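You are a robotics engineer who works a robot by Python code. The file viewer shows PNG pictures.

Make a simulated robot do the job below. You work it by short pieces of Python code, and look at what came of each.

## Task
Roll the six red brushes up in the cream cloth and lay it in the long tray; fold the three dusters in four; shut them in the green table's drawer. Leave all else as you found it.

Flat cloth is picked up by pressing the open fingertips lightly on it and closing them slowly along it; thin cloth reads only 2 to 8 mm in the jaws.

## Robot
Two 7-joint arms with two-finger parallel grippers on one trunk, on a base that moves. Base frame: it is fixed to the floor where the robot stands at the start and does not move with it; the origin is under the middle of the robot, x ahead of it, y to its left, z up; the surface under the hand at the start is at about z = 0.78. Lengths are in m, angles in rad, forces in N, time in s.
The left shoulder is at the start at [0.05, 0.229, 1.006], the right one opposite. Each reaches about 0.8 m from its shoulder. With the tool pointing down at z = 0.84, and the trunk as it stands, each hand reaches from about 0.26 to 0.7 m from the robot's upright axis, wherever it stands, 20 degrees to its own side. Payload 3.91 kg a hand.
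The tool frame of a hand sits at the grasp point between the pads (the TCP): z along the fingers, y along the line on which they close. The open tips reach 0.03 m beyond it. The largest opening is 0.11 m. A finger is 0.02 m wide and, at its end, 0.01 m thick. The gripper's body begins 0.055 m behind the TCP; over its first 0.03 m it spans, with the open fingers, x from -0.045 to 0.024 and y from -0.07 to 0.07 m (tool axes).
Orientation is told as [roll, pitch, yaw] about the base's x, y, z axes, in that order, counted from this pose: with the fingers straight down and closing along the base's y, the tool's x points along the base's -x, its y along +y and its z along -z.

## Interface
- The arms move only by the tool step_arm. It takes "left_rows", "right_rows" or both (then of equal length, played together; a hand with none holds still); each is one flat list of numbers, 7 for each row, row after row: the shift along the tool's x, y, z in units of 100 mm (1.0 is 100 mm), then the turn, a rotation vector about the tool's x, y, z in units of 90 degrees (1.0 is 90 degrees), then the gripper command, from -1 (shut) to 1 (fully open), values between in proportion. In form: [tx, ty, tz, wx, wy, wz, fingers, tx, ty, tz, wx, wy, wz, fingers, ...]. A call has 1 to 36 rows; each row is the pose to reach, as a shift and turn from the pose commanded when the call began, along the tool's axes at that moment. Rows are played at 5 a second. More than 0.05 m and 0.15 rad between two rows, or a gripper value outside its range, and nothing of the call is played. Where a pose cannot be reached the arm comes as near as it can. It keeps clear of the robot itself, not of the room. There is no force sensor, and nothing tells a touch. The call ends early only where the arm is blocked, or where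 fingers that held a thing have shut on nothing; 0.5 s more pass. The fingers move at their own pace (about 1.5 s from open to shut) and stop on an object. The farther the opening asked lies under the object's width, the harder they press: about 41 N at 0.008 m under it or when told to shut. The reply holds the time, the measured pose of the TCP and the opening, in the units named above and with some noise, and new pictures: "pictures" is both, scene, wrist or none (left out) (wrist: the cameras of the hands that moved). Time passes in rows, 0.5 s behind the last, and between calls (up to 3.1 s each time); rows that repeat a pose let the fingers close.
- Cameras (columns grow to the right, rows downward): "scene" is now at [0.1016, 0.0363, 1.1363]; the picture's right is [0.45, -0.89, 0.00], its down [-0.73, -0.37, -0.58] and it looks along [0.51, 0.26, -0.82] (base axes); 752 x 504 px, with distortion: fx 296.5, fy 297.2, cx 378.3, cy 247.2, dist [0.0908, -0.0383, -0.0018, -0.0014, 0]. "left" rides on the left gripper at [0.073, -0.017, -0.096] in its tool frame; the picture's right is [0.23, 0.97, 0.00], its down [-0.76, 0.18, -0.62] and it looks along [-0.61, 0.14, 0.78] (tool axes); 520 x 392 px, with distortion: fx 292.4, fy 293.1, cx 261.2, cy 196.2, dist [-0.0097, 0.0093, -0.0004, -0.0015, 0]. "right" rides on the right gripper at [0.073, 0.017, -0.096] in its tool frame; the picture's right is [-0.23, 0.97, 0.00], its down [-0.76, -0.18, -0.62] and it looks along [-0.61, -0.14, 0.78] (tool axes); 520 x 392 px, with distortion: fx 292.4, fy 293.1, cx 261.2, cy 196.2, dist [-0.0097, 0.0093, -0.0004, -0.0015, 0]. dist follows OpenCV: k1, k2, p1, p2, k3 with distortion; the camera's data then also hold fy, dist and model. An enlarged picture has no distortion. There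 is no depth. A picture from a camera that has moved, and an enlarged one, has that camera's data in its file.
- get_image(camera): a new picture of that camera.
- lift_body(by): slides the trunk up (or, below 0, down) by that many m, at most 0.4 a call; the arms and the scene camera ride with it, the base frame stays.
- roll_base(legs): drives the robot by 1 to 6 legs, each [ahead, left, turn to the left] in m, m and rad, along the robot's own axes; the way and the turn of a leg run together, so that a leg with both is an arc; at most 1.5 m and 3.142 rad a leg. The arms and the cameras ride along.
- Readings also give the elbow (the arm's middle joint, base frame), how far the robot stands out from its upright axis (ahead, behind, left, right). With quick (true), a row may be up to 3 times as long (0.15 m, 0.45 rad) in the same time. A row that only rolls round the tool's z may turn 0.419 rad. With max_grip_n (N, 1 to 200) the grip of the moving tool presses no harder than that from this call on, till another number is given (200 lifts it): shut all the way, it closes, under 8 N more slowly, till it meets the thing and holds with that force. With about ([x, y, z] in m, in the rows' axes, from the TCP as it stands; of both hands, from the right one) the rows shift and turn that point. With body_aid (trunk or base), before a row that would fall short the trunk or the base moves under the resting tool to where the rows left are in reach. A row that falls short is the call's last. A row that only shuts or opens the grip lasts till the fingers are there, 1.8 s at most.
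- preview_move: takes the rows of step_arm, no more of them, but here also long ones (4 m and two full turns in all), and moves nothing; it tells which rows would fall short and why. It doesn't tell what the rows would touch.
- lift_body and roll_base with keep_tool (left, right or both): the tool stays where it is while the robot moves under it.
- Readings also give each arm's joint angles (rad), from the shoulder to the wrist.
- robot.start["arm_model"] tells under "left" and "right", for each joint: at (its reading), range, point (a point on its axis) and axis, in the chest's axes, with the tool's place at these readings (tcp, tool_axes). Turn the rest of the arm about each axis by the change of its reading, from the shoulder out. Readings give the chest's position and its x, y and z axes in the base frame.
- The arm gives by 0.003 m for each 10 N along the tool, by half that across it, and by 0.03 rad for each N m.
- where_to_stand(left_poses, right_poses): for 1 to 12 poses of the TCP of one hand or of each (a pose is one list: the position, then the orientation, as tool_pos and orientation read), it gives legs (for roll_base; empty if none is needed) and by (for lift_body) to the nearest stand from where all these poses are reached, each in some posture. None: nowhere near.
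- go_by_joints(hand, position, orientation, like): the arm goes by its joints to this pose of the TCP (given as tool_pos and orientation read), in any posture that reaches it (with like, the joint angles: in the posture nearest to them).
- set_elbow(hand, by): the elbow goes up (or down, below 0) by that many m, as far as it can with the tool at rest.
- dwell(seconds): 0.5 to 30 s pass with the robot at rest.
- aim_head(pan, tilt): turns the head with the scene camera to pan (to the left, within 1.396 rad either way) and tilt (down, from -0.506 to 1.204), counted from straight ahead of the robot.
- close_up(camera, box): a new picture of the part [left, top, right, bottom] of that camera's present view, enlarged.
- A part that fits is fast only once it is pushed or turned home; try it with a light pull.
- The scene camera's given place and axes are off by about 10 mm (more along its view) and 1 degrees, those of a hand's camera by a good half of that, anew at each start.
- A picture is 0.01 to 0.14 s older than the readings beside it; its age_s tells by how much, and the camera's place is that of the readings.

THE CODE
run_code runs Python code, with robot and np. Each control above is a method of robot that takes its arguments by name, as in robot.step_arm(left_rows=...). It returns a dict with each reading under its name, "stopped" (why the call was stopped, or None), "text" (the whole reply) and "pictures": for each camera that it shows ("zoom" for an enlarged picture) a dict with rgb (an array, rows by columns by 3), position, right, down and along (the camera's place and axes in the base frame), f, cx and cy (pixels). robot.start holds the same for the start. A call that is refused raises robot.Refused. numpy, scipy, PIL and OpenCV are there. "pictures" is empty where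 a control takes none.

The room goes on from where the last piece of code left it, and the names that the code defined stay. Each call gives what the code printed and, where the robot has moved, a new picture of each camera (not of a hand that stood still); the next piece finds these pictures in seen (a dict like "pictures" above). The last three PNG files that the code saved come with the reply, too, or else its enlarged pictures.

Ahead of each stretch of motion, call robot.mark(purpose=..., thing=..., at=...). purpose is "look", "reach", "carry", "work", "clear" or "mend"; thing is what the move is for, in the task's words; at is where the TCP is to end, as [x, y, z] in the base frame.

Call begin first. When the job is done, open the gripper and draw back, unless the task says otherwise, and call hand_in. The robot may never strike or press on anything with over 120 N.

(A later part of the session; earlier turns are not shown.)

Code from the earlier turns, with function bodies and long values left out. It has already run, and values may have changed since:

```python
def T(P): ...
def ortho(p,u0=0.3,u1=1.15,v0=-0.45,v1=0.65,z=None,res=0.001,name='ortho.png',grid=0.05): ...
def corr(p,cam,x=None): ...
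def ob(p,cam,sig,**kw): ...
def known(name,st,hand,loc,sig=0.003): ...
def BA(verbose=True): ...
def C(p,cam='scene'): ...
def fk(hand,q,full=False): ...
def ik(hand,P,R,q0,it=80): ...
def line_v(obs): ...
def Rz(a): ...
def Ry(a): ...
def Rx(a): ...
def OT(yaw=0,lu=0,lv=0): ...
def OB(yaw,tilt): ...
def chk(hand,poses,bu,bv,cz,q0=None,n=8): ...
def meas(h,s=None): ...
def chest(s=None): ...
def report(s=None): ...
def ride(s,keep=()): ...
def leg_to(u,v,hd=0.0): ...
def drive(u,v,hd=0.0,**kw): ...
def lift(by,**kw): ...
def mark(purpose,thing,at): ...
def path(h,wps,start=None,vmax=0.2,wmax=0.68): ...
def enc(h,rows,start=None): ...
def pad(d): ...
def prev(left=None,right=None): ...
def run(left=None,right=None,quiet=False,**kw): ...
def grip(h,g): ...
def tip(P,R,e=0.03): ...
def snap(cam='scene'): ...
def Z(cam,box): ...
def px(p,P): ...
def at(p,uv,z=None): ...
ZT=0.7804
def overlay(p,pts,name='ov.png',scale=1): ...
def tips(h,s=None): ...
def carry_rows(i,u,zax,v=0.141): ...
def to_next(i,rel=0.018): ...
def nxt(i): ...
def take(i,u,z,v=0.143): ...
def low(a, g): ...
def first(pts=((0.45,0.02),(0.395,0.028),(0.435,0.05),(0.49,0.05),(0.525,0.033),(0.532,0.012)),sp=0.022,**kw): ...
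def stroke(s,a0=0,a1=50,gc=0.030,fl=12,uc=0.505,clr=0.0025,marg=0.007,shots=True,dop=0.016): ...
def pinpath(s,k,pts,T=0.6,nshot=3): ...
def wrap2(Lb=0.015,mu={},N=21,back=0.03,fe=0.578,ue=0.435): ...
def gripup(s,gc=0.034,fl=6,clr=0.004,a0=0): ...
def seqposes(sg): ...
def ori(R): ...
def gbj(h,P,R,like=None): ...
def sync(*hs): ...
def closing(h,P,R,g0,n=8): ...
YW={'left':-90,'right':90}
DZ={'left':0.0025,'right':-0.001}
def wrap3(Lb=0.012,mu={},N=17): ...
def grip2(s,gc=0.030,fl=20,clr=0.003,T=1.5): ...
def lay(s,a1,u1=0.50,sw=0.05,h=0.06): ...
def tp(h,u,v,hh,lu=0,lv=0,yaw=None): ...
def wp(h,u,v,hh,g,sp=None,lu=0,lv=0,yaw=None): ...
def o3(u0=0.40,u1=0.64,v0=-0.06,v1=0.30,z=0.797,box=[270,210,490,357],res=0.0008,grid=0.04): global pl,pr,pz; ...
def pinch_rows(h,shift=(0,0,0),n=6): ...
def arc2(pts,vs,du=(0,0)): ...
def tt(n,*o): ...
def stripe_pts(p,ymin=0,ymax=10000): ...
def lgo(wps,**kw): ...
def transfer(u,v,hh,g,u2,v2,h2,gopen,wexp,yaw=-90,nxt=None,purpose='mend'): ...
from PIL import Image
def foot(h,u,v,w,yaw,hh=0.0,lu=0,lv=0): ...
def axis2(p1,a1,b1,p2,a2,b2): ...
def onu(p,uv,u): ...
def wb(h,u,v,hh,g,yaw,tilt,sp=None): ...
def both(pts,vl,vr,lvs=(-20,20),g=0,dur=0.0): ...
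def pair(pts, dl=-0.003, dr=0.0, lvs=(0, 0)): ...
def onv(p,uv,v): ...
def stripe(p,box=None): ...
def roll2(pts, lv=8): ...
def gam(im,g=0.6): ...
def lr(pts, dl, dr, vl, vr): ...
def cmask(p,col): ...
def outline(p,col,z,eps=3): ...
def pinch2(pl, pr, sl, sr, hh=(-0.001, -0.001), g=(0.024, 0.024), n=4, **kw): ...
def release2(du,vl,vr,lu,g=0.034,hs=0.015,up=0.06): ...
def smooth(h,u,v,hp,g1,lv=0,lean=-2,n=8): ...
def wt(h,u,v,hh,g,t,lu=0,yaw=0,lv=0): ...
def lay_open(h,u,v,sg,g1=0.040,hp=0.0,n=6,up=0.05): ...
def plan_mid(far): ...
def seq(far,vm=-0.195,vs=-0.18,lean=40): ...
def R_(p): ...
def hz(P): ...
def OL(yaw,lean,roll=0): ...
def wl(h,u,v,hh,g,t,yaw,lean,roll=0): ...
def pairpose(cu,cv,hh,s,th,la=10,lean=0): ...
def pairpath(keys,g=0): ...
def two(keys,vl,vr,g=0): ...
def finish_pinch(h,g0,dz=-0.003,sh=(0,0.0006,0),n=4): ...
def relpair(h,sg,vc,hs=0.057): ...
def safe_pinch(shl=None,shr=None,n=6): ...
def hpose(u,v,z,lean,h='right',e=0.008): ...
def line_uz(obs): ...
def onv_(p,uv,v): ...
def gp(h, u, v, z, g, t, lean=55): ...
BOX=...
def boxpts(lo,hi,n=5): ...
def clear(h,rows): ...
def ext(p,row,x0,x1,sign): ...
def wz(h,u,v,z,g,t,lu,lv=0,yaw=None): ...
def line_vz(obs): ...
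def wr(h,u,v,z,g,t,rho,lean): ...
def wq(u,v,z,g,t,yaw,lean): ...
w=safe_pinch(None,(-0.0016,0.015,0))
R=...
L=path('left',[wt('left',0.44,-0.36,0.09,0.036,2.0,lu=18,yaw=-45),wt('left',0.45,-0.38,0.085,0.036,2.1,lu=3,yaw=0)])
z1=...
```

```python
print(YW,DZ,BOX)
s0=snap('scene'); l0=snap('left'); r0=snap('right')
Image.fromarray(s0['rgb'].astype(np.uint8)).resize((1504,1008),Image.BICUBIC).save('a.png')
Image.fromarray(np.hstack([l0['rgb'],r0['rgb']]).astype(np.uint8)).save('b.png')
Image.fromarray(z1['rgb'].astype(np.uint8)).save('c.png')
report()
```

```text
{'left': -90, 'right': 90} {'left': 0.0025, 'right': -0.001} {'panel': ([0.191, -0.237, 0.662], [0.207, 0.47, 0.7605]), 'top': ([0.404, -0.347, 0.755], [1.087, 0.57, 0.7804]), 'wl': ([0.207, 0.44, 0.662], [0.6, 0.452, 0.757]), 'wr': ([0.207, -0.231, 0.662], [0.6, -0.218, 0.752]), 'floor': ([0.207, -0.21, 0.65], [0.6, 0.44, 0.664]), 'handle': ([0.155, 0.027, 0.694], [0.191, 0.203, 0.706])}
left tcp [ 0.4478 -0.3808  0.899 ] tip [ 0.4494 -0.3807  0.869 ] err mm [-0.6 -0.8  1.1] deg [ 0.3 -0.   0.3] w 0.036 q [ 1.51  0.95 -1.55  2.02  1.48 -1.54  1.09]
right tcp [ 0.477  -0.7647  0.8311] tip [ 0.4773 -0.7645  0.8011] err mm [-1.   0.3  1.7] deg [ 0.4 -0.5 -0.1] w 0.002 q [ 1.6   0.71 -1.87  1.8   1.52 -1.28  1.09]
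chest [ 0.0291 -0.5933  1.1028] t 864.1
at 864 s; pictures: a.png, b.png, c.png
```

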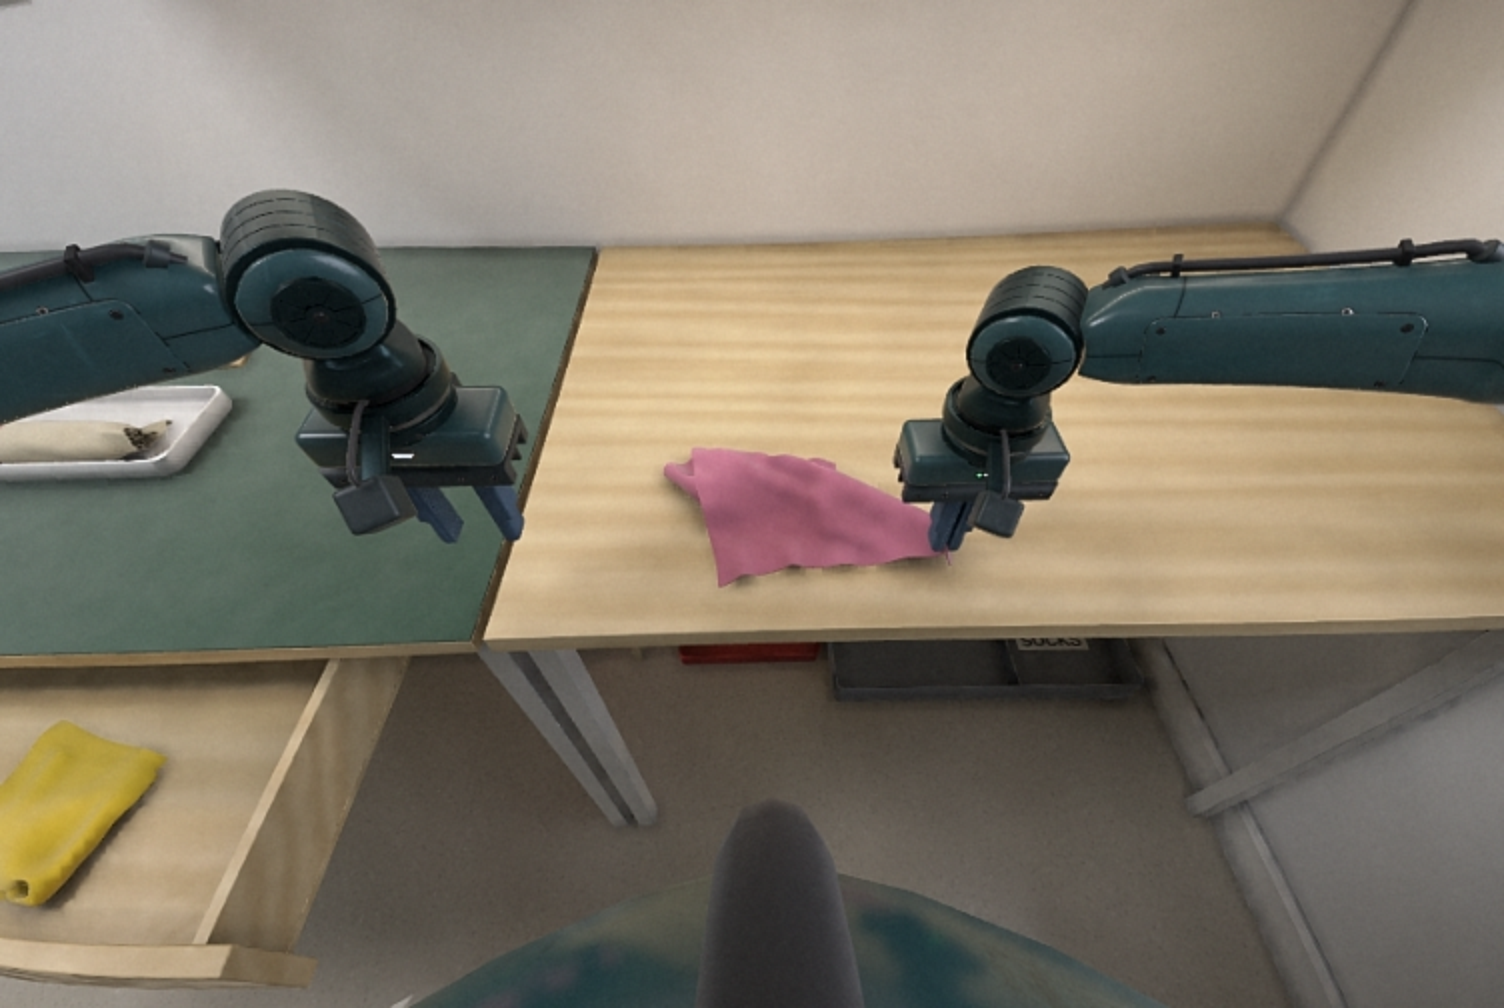

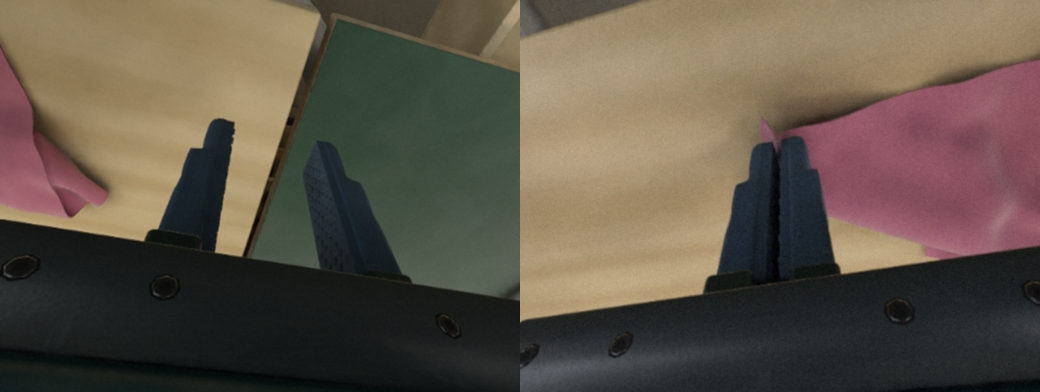

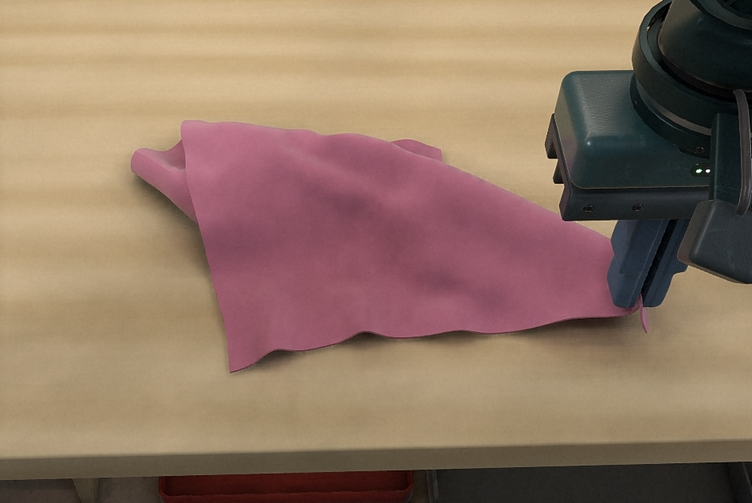

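```python
for uv in [(230,372),(250,366),(275,351),(320,346),(360,332),(420,337),(500,332),(600,318),(224,330),(213,280),(200,230),(188,170),(183,122)]:
    print(uv, at(z1,uv,ZT+0.001).round(4), at(z1,uv,ZT+0.008).round(4))
z2=Z('scene',[335,255,415,309])
Image.fromarray(z2['rgb'].astype(np.uint8)).save('a.png')
ortho(z1,0.40,0.66,-0.82,-0.46,z=ZT+0.002,res=0.0004,name='b.png',grid=0.02);
```

```text
(230, 372) [ 0.4508 -0.5563  0.7814] [ 0.4464 -0.5569  0.7884]
(250, 366) [ 0.4541 -0.5663  0.7814] [ 0.4496 -0.5667  0.7884]
(275, 351) [ 0.4626 -0.579   0.7814] [ 0.458  -0.5792  0.7884]
(320, 346) [ 0.465  -0.602   0.7814] [ 0.4603 -0.6018  0.7884]
(360, 332) [ 0.4729 -0.6228  0.7814] [ 0.4681 -0.6224  0.7884]
(420, 337) [ 0.4689 -0.6534  0.7814] [ 0.4642 -0.6525  0.7884]
(500, 332) [ 0.4707 -0.6947  0.7814] [ 0.466  -0.6931  0.7884]
(600, 318) [ 0.4778 -0.7475  0.7814] [ 0.4729 -0.7452  0.7884]
(224, 330) [ 0.4763 -0.5526  0.7814] [ 0.4715 -0.5533  0.7884]
(213, 280) [ 0.5088 -0.5459  0.7814] [ 0.5035 -0.5466  0.7884]
(200, 230) [ 0.544  -0.5374  0.7814] [ 0.5382 -0.5383  0.7884]
(188, 170) [ 0.59   -0.5285  0.7814] [ 0.5835 -0.5295  0.7884]
(183, 122) [ 0.6302 -0.5235  0.7814] [ 0.6231 -0.5245  0.7884]
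at 864 s; pictures: a.png, b.png
```

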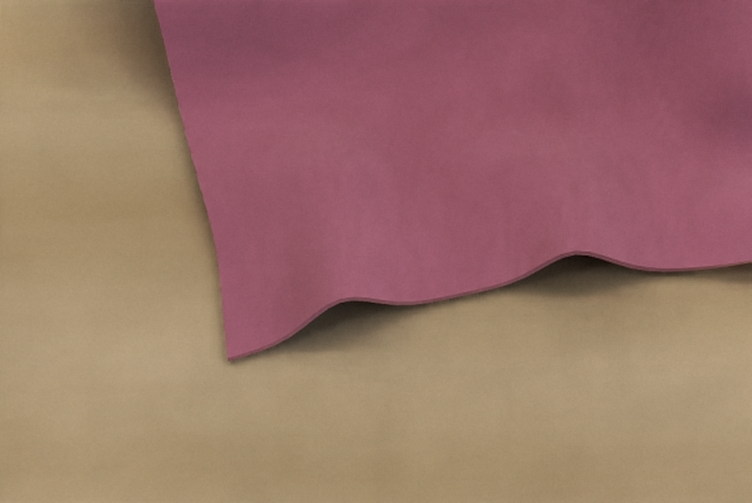

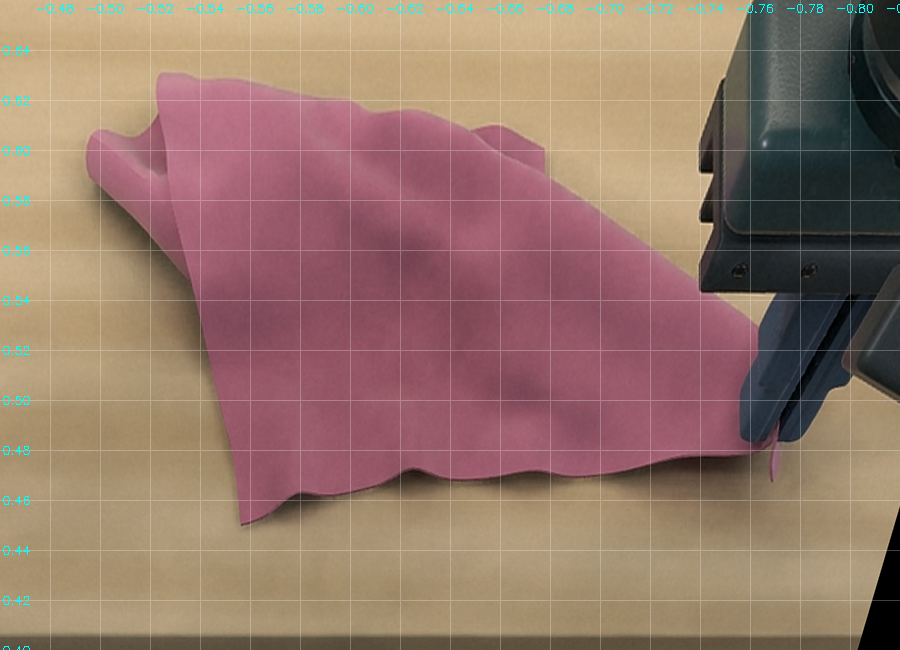

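```python
import linecache
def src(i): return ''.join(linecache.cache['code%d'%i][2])
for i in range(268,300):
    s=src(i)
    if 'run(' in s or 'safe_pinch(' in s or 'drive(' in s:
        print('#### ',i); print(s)
```

```text
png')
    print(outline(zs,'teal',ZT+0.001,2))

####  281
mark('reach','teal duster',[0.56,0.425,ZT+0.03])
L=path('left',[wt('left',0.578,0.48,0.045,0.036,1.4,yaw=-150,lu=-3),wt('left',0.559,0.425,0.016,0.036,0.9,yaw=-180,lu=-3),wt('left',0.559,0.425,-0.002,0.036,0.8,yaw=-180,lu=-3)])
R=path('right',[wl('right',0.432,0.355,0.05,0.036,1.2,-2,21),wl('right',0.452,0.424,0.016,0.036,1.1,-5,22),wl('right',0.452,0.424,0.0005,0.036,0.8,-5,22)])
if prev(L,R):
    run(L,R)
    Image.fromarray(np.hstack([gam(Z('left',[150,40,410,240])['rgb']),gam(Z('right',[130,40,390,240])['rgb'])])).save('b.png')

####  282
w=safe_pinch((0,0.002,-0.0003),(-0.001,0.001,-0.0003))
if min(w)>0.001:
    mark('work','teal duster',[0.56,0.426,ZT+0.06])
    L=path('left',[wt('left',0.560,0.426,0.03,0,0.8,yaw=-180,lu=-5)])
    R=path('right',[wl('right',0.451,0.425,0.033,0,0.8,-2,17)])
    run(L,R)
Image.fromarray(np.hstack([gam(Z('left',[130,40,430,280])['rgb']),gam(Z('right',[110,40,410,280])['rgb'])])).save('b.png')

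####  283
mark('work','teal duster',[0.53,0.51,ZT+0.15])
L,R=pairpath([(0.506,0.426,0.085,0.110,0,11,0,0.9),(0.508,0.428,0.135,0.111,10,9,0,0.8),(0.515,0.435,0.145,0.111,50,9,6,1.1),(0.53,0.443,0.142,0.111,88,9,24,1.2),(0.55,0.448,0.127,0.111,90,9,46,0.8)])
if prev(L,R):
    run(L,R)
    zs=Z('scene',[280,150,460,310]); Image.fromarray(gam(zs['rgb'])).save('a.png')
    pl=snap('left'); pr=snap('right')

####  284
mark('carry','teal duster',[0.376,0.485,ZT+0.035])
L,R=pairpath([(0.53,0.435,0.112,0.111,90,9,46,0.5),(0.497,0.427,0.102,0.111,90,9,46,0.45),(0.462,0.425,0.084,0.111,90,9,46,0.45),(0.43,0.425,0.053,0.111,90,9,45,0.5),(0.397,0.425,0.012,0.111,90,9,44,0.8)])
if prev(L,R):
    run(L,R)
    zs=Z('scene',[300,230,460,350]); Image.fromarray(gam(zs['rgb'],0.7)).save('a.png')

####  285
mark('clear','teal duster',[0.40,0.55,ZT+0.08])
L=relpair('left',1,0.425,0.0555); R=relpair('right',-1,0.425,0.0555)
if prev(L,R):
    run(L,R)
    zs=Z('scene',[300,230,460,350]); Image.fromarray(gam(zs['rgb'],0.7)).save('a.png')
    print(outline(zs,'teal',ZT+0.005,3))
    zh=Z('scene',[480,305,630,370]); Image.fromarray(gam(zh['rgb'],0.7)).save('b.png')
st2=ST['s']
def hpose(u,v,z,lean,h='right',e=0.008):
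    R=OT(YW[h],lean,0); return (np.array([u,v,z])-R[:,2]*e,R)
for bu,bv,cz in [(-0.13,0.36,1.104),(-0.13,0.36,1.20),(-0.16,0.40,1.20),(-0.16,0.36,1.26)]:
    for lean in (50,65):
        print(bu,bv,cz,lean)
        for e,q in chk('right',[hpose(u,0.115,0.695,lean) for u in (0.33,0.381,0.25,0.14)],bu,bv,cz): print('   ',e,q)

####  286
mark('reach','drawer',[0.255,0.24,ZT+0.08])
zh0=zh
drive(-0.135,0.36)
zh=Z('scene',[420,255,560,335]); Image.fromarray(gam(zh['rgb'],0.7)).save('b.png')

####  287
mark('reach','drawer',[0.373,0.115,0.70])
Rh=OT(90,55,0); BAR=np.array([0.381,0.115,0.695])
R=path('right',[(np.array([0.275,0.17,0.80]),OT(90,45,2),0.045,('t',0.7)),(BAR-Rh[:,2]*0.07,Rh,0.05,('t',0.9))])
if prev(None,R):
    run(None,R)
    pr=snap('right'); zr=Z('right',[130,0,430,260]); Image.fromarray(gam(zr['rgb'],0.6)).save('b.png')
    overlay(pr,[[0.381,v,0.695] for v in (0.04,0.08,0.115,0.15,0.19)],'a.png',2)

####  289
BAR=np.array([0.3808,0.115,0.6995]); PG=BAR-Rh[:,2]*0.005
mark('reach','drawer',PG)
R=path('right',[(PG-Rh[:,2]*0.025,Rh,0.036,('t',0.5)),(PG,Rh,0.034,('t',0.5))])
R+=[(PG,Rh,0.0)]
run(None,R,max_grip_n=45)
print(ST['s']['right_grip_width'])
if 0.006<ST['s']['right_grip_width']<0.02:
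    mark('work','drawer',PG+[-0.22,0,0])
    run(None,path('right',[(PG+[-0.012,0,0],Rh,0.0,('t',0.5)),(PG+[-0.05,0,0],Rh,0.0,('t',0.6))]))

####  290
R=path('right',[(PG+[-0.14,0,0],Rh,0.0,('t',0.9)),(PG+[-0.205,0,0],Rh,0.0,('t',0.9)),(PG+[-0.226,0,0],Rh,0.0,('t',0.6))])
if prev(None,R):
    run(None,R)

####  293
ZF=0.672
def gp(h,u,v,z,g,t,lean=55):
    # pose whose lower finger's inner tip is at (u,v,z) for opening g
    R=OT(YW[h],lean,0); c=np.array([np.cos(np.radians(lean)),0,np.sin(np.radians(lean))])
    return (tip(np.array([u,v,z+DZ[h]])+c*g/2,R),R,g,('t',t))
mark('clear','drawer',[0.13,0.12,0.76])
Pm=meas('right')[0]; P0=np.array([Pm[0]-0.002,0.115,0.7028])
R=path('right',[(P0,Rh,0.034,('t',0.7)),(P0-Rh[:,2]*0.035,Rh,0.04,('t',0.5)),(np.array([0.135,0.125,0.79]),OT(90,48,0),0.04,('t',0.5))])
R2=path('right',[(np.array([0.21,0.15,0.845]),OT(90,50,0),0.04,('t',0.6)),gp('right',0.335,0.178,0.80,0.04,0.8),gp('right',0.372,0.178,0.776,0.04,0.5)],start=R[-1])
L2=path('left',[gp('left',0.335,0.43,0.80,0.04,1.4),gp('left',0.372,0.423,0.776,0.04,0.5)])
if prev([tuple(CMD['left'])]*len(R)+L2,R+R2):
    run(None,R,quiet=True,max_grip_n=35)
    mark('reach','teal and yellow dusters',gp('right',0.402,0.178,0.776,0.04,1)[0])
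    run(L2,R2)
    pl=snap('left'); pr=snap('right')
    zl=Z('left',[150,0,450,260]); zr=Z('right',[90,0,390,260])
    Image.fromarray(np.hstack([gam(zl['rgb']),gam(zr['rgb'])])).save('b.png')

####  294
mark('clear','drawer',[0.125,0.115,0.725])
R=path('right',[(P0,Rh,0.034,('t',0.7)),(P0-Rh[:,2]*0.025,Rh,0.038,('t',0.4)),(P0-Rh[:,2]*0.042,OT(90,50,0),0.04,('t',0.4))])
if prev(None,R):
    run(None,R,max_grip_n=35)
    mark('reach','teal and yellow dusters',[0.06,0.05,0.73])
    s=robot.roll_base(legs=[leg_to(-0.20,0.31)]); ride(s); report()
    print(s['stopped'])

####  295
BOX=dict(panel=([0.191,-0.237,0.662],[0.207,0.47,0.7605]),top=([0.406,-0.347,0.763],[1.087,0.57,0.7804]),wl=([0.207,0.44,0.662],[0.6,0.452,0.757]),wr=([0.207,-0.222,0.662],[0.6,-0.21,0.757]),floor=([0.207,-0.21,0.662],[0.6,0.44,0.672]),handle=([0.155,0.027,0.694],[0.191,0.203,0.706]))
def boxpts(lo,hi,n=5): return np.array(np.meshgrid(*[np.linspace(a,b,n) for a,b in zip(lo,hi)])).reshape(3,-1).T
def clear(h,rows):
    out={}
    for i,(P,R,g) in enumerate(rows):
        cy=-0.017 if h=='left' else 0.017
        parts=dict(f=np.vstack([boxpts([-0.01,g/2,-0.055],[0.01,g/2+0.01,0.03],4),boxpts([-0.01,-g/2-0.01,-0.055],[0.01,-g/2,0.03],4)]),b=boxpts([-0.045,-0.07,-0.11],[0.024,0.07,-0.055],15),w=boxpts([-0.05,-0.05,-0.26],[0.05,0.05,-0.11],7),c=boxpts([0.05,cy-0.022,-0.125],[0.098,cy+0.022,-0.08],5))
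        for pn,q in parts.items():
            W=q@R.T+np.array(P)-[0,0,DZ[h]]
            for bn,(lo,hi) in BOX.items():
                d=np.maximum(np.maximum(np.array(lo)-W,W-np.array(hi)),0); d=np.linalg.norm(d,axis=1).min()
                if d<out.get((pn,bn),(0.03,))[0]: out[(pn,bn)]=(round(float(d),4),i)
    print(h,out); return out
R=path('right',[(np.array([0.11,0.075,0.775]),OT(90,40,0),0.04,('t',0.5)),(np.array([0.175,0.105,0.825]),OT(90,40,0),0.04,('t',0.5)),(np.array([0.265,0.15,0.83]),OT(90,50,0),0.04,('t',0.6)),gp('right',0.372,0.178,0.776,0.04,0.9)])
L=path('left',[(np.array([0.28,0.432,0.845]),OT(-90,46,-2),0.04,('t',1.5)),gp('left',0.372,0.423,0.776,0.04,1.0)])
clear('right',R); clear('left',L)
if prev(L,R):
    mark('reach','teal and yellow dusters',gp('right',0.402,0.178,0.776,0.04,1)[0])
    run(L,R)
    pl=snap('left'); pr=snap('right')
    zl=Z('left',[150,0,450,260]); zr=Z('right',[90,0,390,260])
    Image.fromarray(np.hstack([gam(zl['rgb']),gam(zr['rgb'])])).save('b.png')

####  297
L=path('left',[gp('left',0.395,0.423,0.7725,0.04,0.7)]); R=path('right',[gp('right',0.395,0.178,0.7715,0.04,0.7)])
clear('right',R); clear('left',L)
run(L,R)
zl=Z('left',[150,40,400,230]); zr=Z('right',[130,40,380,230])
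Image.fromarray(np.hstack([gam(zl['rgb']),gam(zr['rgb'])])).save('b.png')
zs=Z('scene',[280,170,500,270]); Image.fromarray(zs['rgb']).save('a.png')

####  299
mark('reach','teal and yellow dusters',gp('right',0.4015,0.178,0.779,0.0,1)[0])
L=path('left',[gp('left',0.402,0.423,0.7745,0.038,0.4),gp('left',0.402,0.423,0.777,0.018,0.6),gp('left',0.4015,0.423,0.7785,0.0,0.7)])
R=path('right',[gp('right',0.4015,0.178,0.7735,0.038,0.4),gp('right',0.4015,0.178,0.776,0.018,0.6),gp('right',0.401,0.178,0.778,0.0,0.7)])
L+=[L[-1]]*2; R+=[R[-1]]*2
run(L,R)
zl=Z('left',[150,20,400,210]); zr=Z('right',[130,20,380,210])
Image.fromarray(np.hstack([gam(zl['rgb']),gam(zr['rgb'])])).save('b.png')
at 864 s; pictures: none, as the robot has not moved
```

```python
L=path('left',[wt('left',0.462,-0.535,0.055,0.036,1.0,lu=1,yaw=9),wt('left',0.467,-0.5765,0.016,0.036,0.6,lu=0,yaw=12),wt('left',0.467,-0.5765,-0.0015,0.036,0.6,lu=0,yaw=12)])
if prev(L,None):
    mark('mend','pink duster',L[-1][0])
    run(L,None)
    Image.fromarray(gam(Z('left',[130,40,390,240])['rgb'],0.8)).save('b.png')
    z1=Z('scene',[320,220,500,330]); Image.fromarray(gam(z1['rgb'],0.8)).save('a.png')
```

```text
11 rows: every row is in reach
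left tcp [ 0.4656 -0.5775  0.8134] tip [ 0.4658 -0.5774  0.7834] err mm [-1.4 -1.   2. ] deg [ 0.2 -0.2  0. ] w 0.036 q [ 1.38  0.3  -1.65  1.61  1.38 -1.44  1.55]
right tcp [ 0.4768 -0.7647  0.8314] tip [ 0.4771 -0.7645  0.8014] err mm [-1.2  0.3  2. ] deg [ 0.4 -0.5 -0.1] w 0.002 q [ 1.6   0.71 -1.87  1.8   1.52 -1.28  1.09]
chest [ 0.0289 -0.5933  1.1037] t 866.7
at 867 s; pictures: scene, left, b.png, a.png
```

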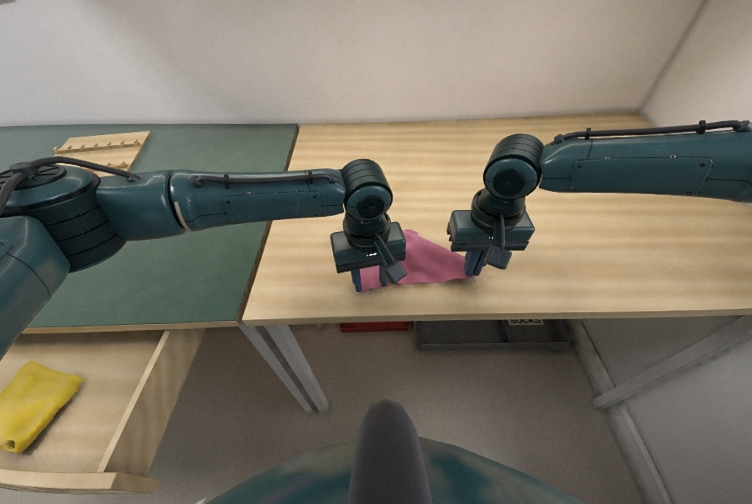

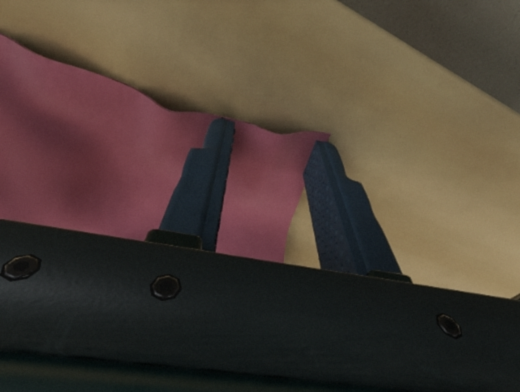

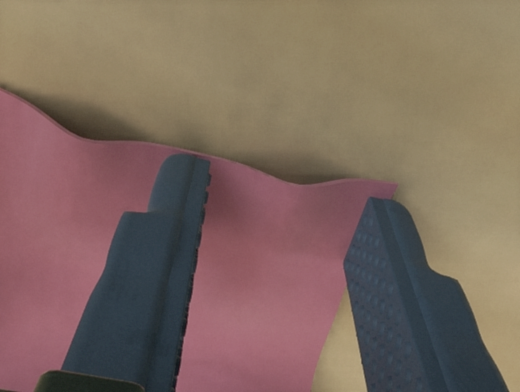

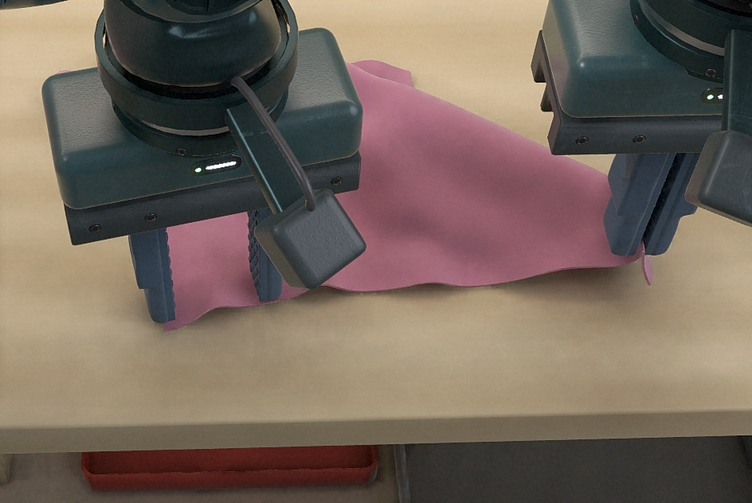

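```python
run(path('left',[wt('left',0.467,-0.5765,-0.0028,0.036,0.2,lu=0,yaw=12)]),None,quiet=True)
w=safe_pinch((0.0018,-0.009,0),None)
if w[0]>0.001:
    L=path('left',[wt('left',0.472,-0.584,0.05,0,0.8,lu=-3,yaw=4)]); R=path('right',[wt('right',0.476,-0.764,0.05,0,0.8,lu=-3,yaw=0)])
    mark('mend','pink duster',L[-1][0])
    run(L,R)
    z1=Z('scene',[320,205,520,330]); Image.fromarray(gam(z1['rgb'],0.8)).save('a.png')
    Image.fromarray(np.hstack([gam(Z('left',[130,40,430,280])['rgb']),gam(Z('right',[110,40,410,280])['rgb'])])).save('b.png')
```

```text
w (0.0024, 0.002)
left tcp [ 0.4732 -0.5843  0.8629] tip [ 0.4715 -0.5844  0.8329] err mm [-0.4 -0.3  0. ] deg [-0.1  0.2  0.2] w 0.002 q [ 1.45  0.28 -1.57  1.56  1.51 -1.55  1.37]
right tcp [ 0.4762 -0.7638  0.8609] tip [ 0.4747 -0.7635  0.8309] err mm [-1.3  0.2  1.5] deg [ 0.6 -0.1 -0.2] w 0.002 q [ 1.64  0.7  -1.83  1.78  1.63 -1.37  1.05]
chest [ 0.0292 -0.5933  1.1035] t 870.5
at 871 s; pictures: scene, right, left, a.png, b.png
```

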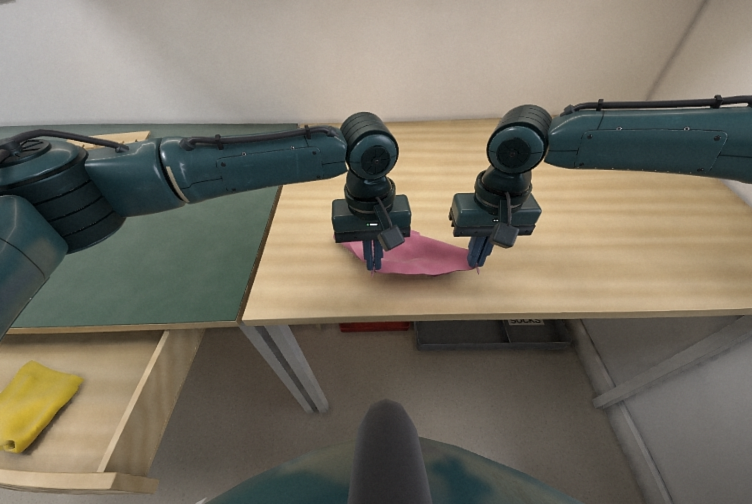

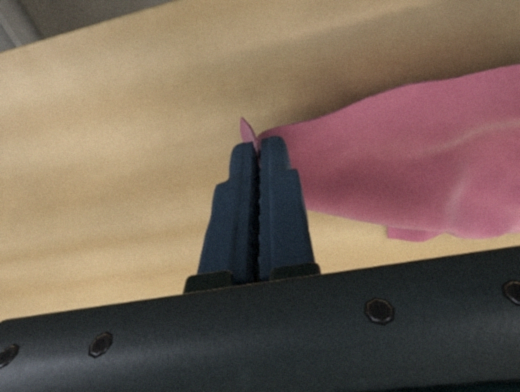

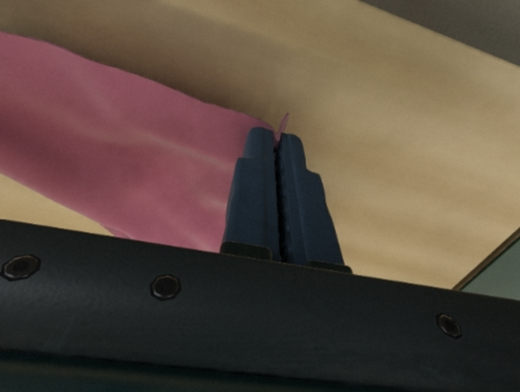

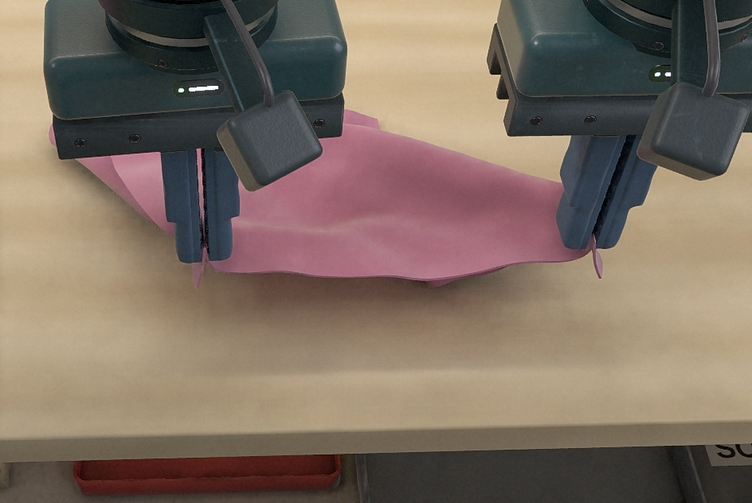

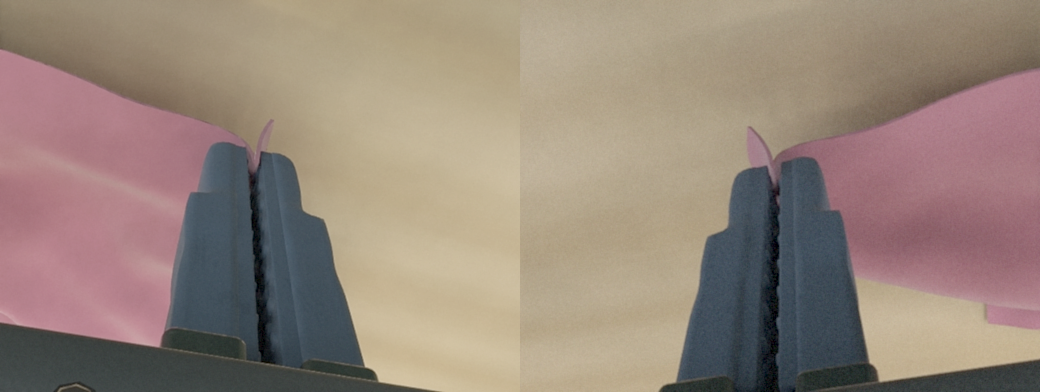

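```python
keys=[(0.475,-0.635,0.16,-10,0.9),(0.46,-0.60,0.265,-15,0.8),(0.42,-0.59,0.295,-17,0.7)]
L=path('left',[wt('left',u,vc+0.091,hh,0,t,lu=lu) for u,vc,hh,lu,t in keys])
R=path('right',[wt('right',u+0.002,vc-0.091,hh,0,t,lu=lu) for u,vc,hh,lu,t in keys])
if prev(L,R):
    mark('work','pink duster',L[-1][0])
    run(L,R)
    zs=Z('scene',[230,90,530,340]); Image.fromarray(gam(zs['rgb'],0.7)).save('a.png')
```

```text
12 rows: every row is in reach
left tcp [ 0.4286 -0.4997  1.1069] tip [ 0.4198 -0.4997  1.0782] err mm [-0.1 -0.7  0.3] deg [-0.   0.1  0.4] w 0.002 q [ 2.04  0.47 -1.63  1.55  2.27 -1.86  1.18]
right tcp [ 0.429  -0.6825  1.105 ] tip [ 0.4204 -0.6824  1.0763] err mm [-1.7 -1.5  1.9] deg [ 0.3 -0.2 -0. ] w 0.002 q [ 2.    0.44 -1.58  1.54  2.24 -1.87  1.18]
chest [ 0.0293 -0.5934  1.104 ] t 873.5
at 874 s; pictures: scene, right, left, a.png
```

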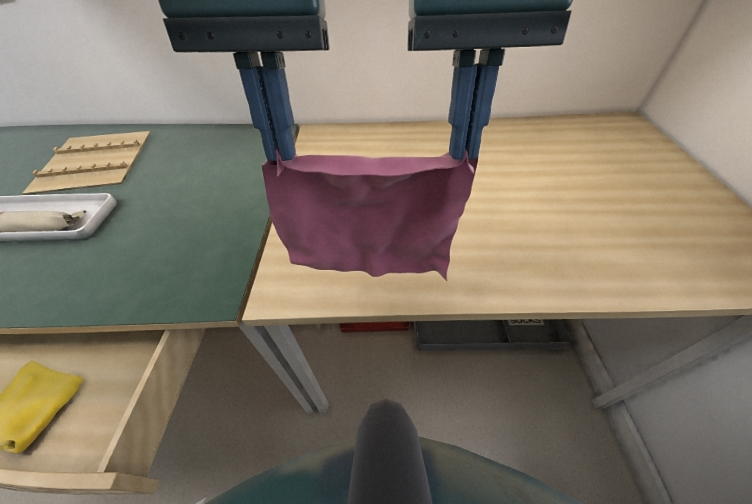

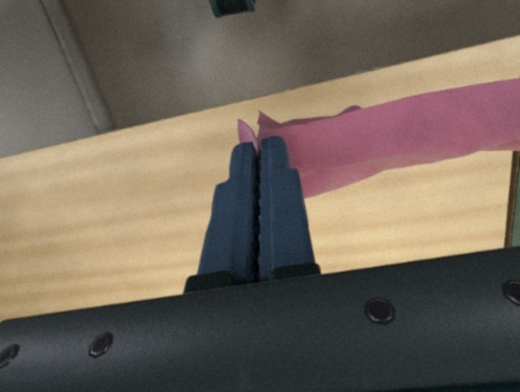

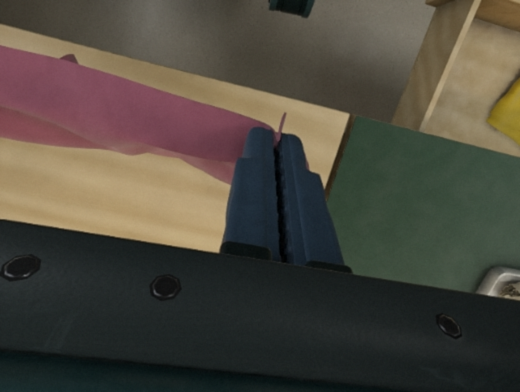

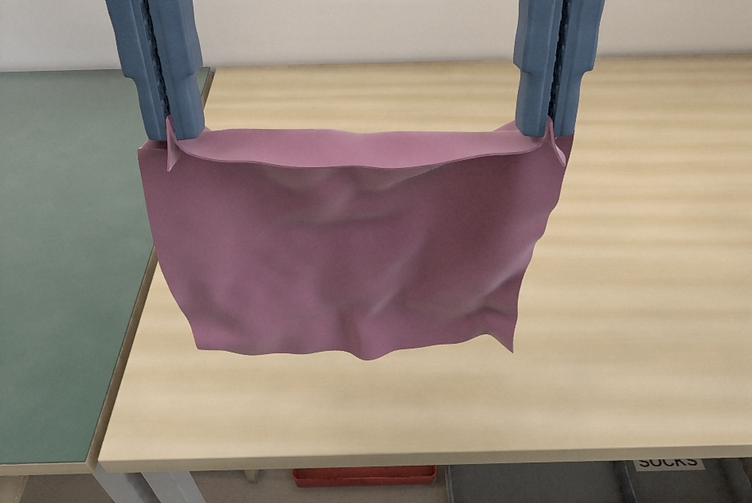

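```python
pl=snap('left'); pr=snap('right')
tt('hem right corner',(zs,(513,352)),(pr,(260,112)))
tt('hem mid',(zs,(365,359)),(pr,(355,106)),(pl,(71,55)))
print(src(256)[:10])
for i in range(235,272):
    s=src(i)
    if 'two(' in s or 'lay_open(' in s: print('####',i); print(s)
```

```text
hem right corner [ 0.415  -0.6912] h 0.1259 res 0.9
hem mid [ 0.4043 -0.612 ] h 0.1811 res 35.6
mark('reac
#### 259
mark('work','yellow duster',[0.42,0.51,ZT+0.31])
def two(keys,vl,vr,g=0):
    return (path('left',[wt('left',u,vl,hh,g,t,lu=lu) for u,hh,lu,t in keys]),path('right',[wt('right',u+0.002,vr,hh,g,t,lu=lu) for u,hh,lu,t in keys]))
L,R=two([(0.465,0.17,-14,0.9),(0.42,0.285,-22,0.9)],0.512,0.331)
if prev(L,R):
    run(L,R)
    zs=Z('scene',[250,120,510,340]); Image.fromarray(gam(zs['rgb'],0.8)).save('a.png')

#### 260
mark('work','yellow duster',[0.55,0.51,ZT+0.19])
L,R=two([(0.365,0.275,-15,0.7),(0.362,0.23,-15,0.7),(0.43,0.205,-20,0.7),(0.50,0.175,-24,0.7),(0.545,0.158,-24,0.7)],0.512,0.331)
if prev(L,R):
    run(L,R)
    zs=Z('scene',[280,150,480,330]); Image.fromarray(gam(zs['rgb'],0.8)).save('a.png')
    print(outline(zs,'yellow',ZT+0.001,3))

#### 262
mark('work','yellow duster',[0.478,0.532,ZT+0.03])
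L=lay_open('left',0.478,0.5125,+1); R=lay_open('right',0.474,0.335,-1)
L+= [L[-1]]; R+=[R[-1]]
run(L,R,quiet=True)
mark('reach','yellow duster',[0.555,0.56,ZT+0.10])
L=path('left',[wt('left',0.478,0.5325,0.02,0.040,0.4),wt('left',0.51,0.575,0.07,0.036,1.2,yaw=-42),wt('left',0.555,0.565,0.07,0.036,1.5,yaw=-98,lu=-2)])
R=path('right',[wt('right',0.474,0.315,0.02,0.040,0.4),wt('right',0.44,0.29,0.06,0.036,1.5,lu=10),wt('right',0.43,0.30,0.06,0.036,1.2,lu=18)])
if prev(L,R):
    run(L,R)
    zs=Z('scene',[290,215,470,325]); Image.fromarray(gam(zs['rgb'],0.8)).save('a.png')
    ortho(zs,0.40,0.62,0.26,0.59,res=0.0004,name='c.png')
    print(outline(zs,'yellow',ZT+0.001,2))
at 876 s; pictures: none, as the robot has not moved
```

```python
for hh in (0.03,0.05,0.08,0.126):
    print(hh,[at(zs,uv,ZT+hh).round(3) for uv in [(197,348),(365,359),(513,352)]])
zl=Z('left',[0,20,340,230]); zr=Z('right',[200,40,520,230])
Image.fromarray(gam(zl['rgb'],0.7)).save('a.png'); Image.fromarray(gam(zr['rgb'],0.7)).save('b.png')
print(T(zs['position']))
for hh in (0.03,0.05,0.08,0.126):
    P=[at(zs,uv,ZT+hh) for uv in [(197,348),(365,359),(513,352)]]
    print(hh,'left',px(pl,np.array(P)).round(0).tolist(),'right',px(pr,np.array(P)).round(0).tolist())
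```

```text
0.03 [array([ 0.501, -0.434,  0.81 ]), array([ 0.484, -0.586,  0.81 ]), array([ 0.488, -0.718,  0.81 ])]
0.05 [array([ 0.486, -0.441,  0.83 ]), array([ 0.469, -0.586,  0.83 ]), array([ 0.473, -0.712,  0.83 ])]
0.08 [array([ 0.462, -0.452,  0.86 ]), array([ 0.447, -0.587,  0.86 ]), array([ 0.45 , -0.703,  0.86 ])]
0.126 [array([ 0.426, -0.469,  0.906]), array([ 0.412, -0.588,  0.906]), array([ 0.415, -0.69 ,  0.906])]
[ 0.1599 -0.5933  1.2442]
0.03 left [[282.0, 169.0], [177.0, 134.0], [72.0, 114.0]] right [[472.0, 128.0], [352.0, 139.0], [259.0, 160.0]]
0.05 left [[281.0, 161.0], [175.0, 125.0], [69.0, 104.0]] right [[476.0, 119.0], [354.0, 131.0], [259.0, 153.0]]
0.08 left [[281.0, 148.0], [171.0, 109.0], [62.0, 87.0]] right [[482.0, 103.0], [358.0, 116.0], [260.0, 139.0]]
0.126 left [[280.0, 120.0], [165.0, 78.0], [49.0, 53.0]] right [[496.0, 72.0], [364.0, 86.0], [262.0, 112.0]]
at 876 s; pictures: a.png, b.png
```

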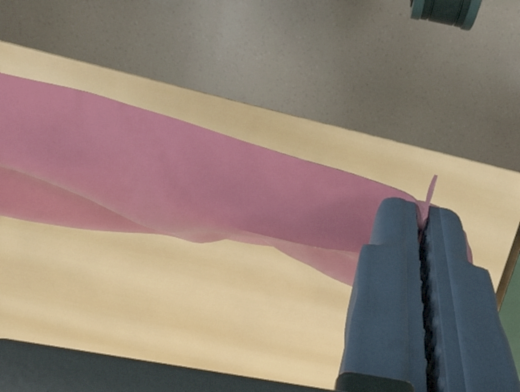

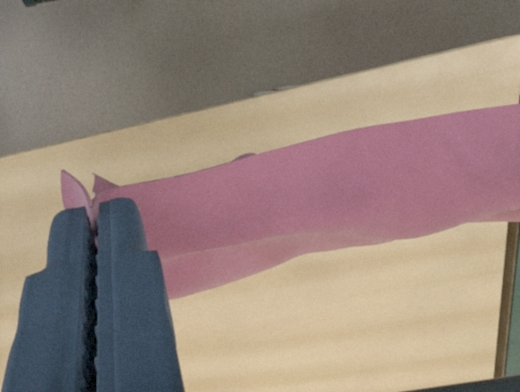

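```python
zs=Z('scene',[230,90,530,340]); Image.fromarray(gam(zs['rgb'],0.7)).save('a.png')
pl=snap('left'); pr=snap('right')
Image.fromarray(np.hstack([gam(pl['rgb']),gam(pr['rgb'])])).save('b.png')
print(outline(zs,'pink',ZT+0.05,2))
```

```text
[((138, 149), [0.7889, -0.3198]), ((156, 262), [0.5942, -0.3828]), ((173, 300), [0.5429, -0.4094]), ((188, 324), [0.5132, -0.4286]), ((195, 350), [0.4836, -0.44]), ((223, 353), [0.4795, -0.4647]), ((250, 360), [0.4713, -0.4887]), ((280, 359), [0.4716, -0.5142]), ((304, 362), [0.4677, -0.5347]), ((341, 359), [0.4699, -0.566]), ((359, 369), [0.459, -0.5811]), ((372, 370), [0.4576, -0.592]), ((396, 361), [0.4663, -0.6124]), ((458, 358), [0.4678, -0.6648]), ((487, 349), [0.4765, -0.6905]), ((495, 352), [0.4731, -0.6968]), ((513, 368), [0.456, -0.7092]), ((521, 294), [0.5391, -0.7308]), ((532, 267), [0.5738, -0.7476]), ((535, 251), [0.5959, -0.7547]), ((543, 241), [0.61, -0.7655]), ((548, 222), [0.6384, -0.7764]), ((557, 207), [0.662, -0.7908]), ((565, 170), [0.7259, -0.8137]), ((565, 157), [0.7506, -0.8193]), ((568, 156), [0.7524, -0.8232]), ((569, 146), [0.7721, -0.8289]), ((566, 146), [0.7723, -0.8254]), ((564, 154), [0.7565, -0.8195]), ((556, 148), [0.7688, -0.8129]), ((550, 119), [0.8307, -0.819]), ((546, 125), [0.8176, -0.8113]), ((549, 132), [0.8023, -0.8118]), ((545, 130), [0.8068, -0.8079]), ((544, 136), [0.7941, -0.8041]), ((538, 142), [0.7819, -0.7945]), ((524, 136), [0.7952, -0.7804]), ((515, 122), [0.826, -0.7749]), ((492, 132), [0.8054, -0.7436]), ((426, 131), [0.8113, -0.6643]), ((361, 134), [0.8085, -0.5854]), ((330, 129), [0.8211, -0.5475]), ((232, 128), [0.829, -0.4265]), ((210, 131), [0.8236, -0.4002]), ((204, 128), [0.8306, -0.3917]), ((197, 138), [0.809, -0.3867]), ((178, 141), [0.8036, -0.3646]), ((169, 119),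 [0.8533, -0.3439]), ((166, 119), [0.8535, -0.3401]), ((167, 162), [0.761, -0.36]), ((158, 156), [0.7735, -0.3469]), ((151, 156), [0.7738, -0.3386]), ((151, 140), [0.8073, -0.3313])]
at 876 s; pictures: a.png, b.png
```

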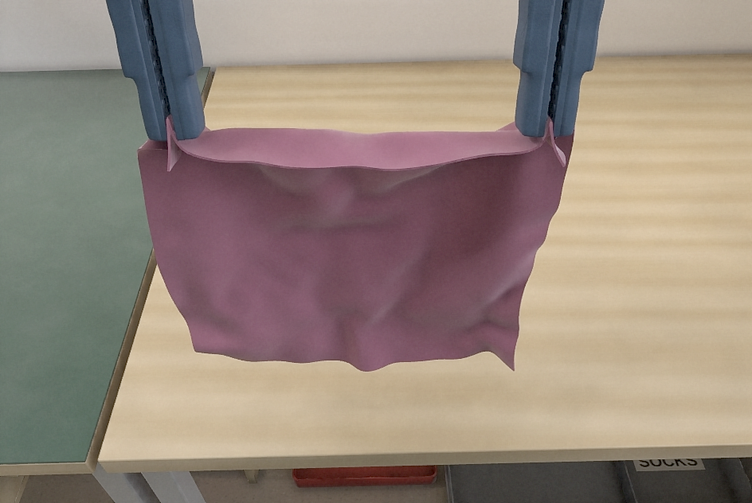

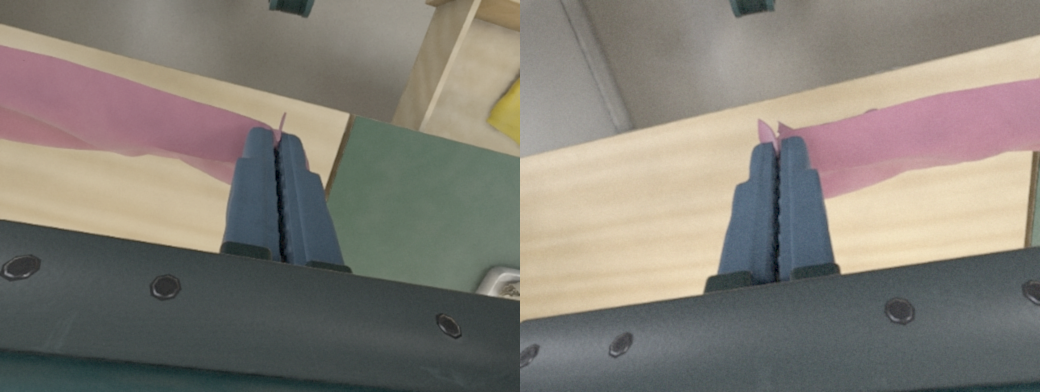

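```python
tt('hem right corner',(zs,(514,370)),(pr,(258,121)))
tt('hem mid',(zs,(367,371)),(pr,(351,109)))
P=at(zs,(514,370),ZT+0.05); print(P, px(pr,np.array([P])), px(pl,np.array([P])))
```

```text
hem right corner [ 0.4277 -0.6998] h 0.0867 res 0.5
hem mid [ 0.4392 -0.59  ] h 0.0732 res 2.0
[ 0.4539 -0.7097  0.8304] [[257.6952 138.6608]] [[70.7554 88.8886]]
at 876 s; pictures: none, as the robot has not moved
```

```python
L,R=two([(0.357,0.275,-14,0.8),(0.352,0.226,-14,0.7),(0.425,0.202,-20,0.75),(0.50,0.173,-24,0.75),(0.545,0.156,-24,0.7)],-0.4985,-0.6815)
if prev(L,R):
    mark('work','pink duster',L[-1][0])
    run(L,R)
    zs=Z('scene',[280,150,480,330]); Image.fromarray(gam(zs['rgb'],0.8)).save('a.png')
    print(outline(zs,'pink',ZT+0.001,3))
```

```text
19 rows: every row is in reach
left tcp [ 0.5561 -0.4996  0.9659] tip [ 0.5438 -0.4995  0.9385] err mm [-1.1 -1.1 -0.4] deg [0.2 0.2 0.4] w 0.002 q [ 1.72  0.18 -1.78  0.87  2.07 -1.86  0.71]
right tcp [ 0.5575 -0.682   0.9648] tip [ 0.5455 -0.6818  0.9373] err mm [-1.7 -0.5  2. ] deg [ 0.5 -0.4 -0. ] w 0.002 q [ 1.7   0.15 -1.72  0.83  2.02 -1.87  0.7 ]
chest [ 0.0291 -0.5933  1.1038] t 880.7
[((542, 111), [0.7406, -0.7454]), ((526, 120), [0.729, -0.7298]), ((514, 99), [0.7584, -0.7233]), ((513, 110), [0.743, -0.7205]), ((507, 115), [0.7364, -0.7144]), ((496, 112), [0.7409, -0.7054]), ((491, 105), [0.7508, -0.7021]), ((470, 110), [0.7446, -0.6831]), ((224, 113), [0.7493, -0.4676]), ((217, 122), [0.7371, -0.4626]), ((203, 123), [0.7362, -0.4506]), ((211, 133), [0.7225, -0.459]), ((204, 135), [0.7201, -0.4533]), ((198, 128), [0.7296, -0.447]), ((198, 105), [0.7615, -0.4433]), ((194, 124), [0.7352, -0.4429]), ((176, 118), [0.7441, -0.4261]), ((160, 134), [0.7229, -0.4152]), ((162, 239), [0.599, -0.4348]), ((176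, 305), [0.5342, -0.4541]), ((165, 385), [0.4669, -0.4558]), ((342, 392), [0.4579, -0.5722]), ((361, 386), [0.4622, -0.5846]), ((403, 388), [0.4598, -0.6119]), ((460, 377), [0.4672, -0.6497]), ((503, 375), [0.4679, -0.6781]), ((542, 365), [0.475, -0.7048]), ((520, 265), [0.5634, -0.7022]), ((525, 228), [0.6007, -0.7111]), ((534, 209), [0.6208, -0.7209]), ((541, 175), [0.6592, -0.7322])]
at 881 s; pictures: scene, right, left, a.png
```

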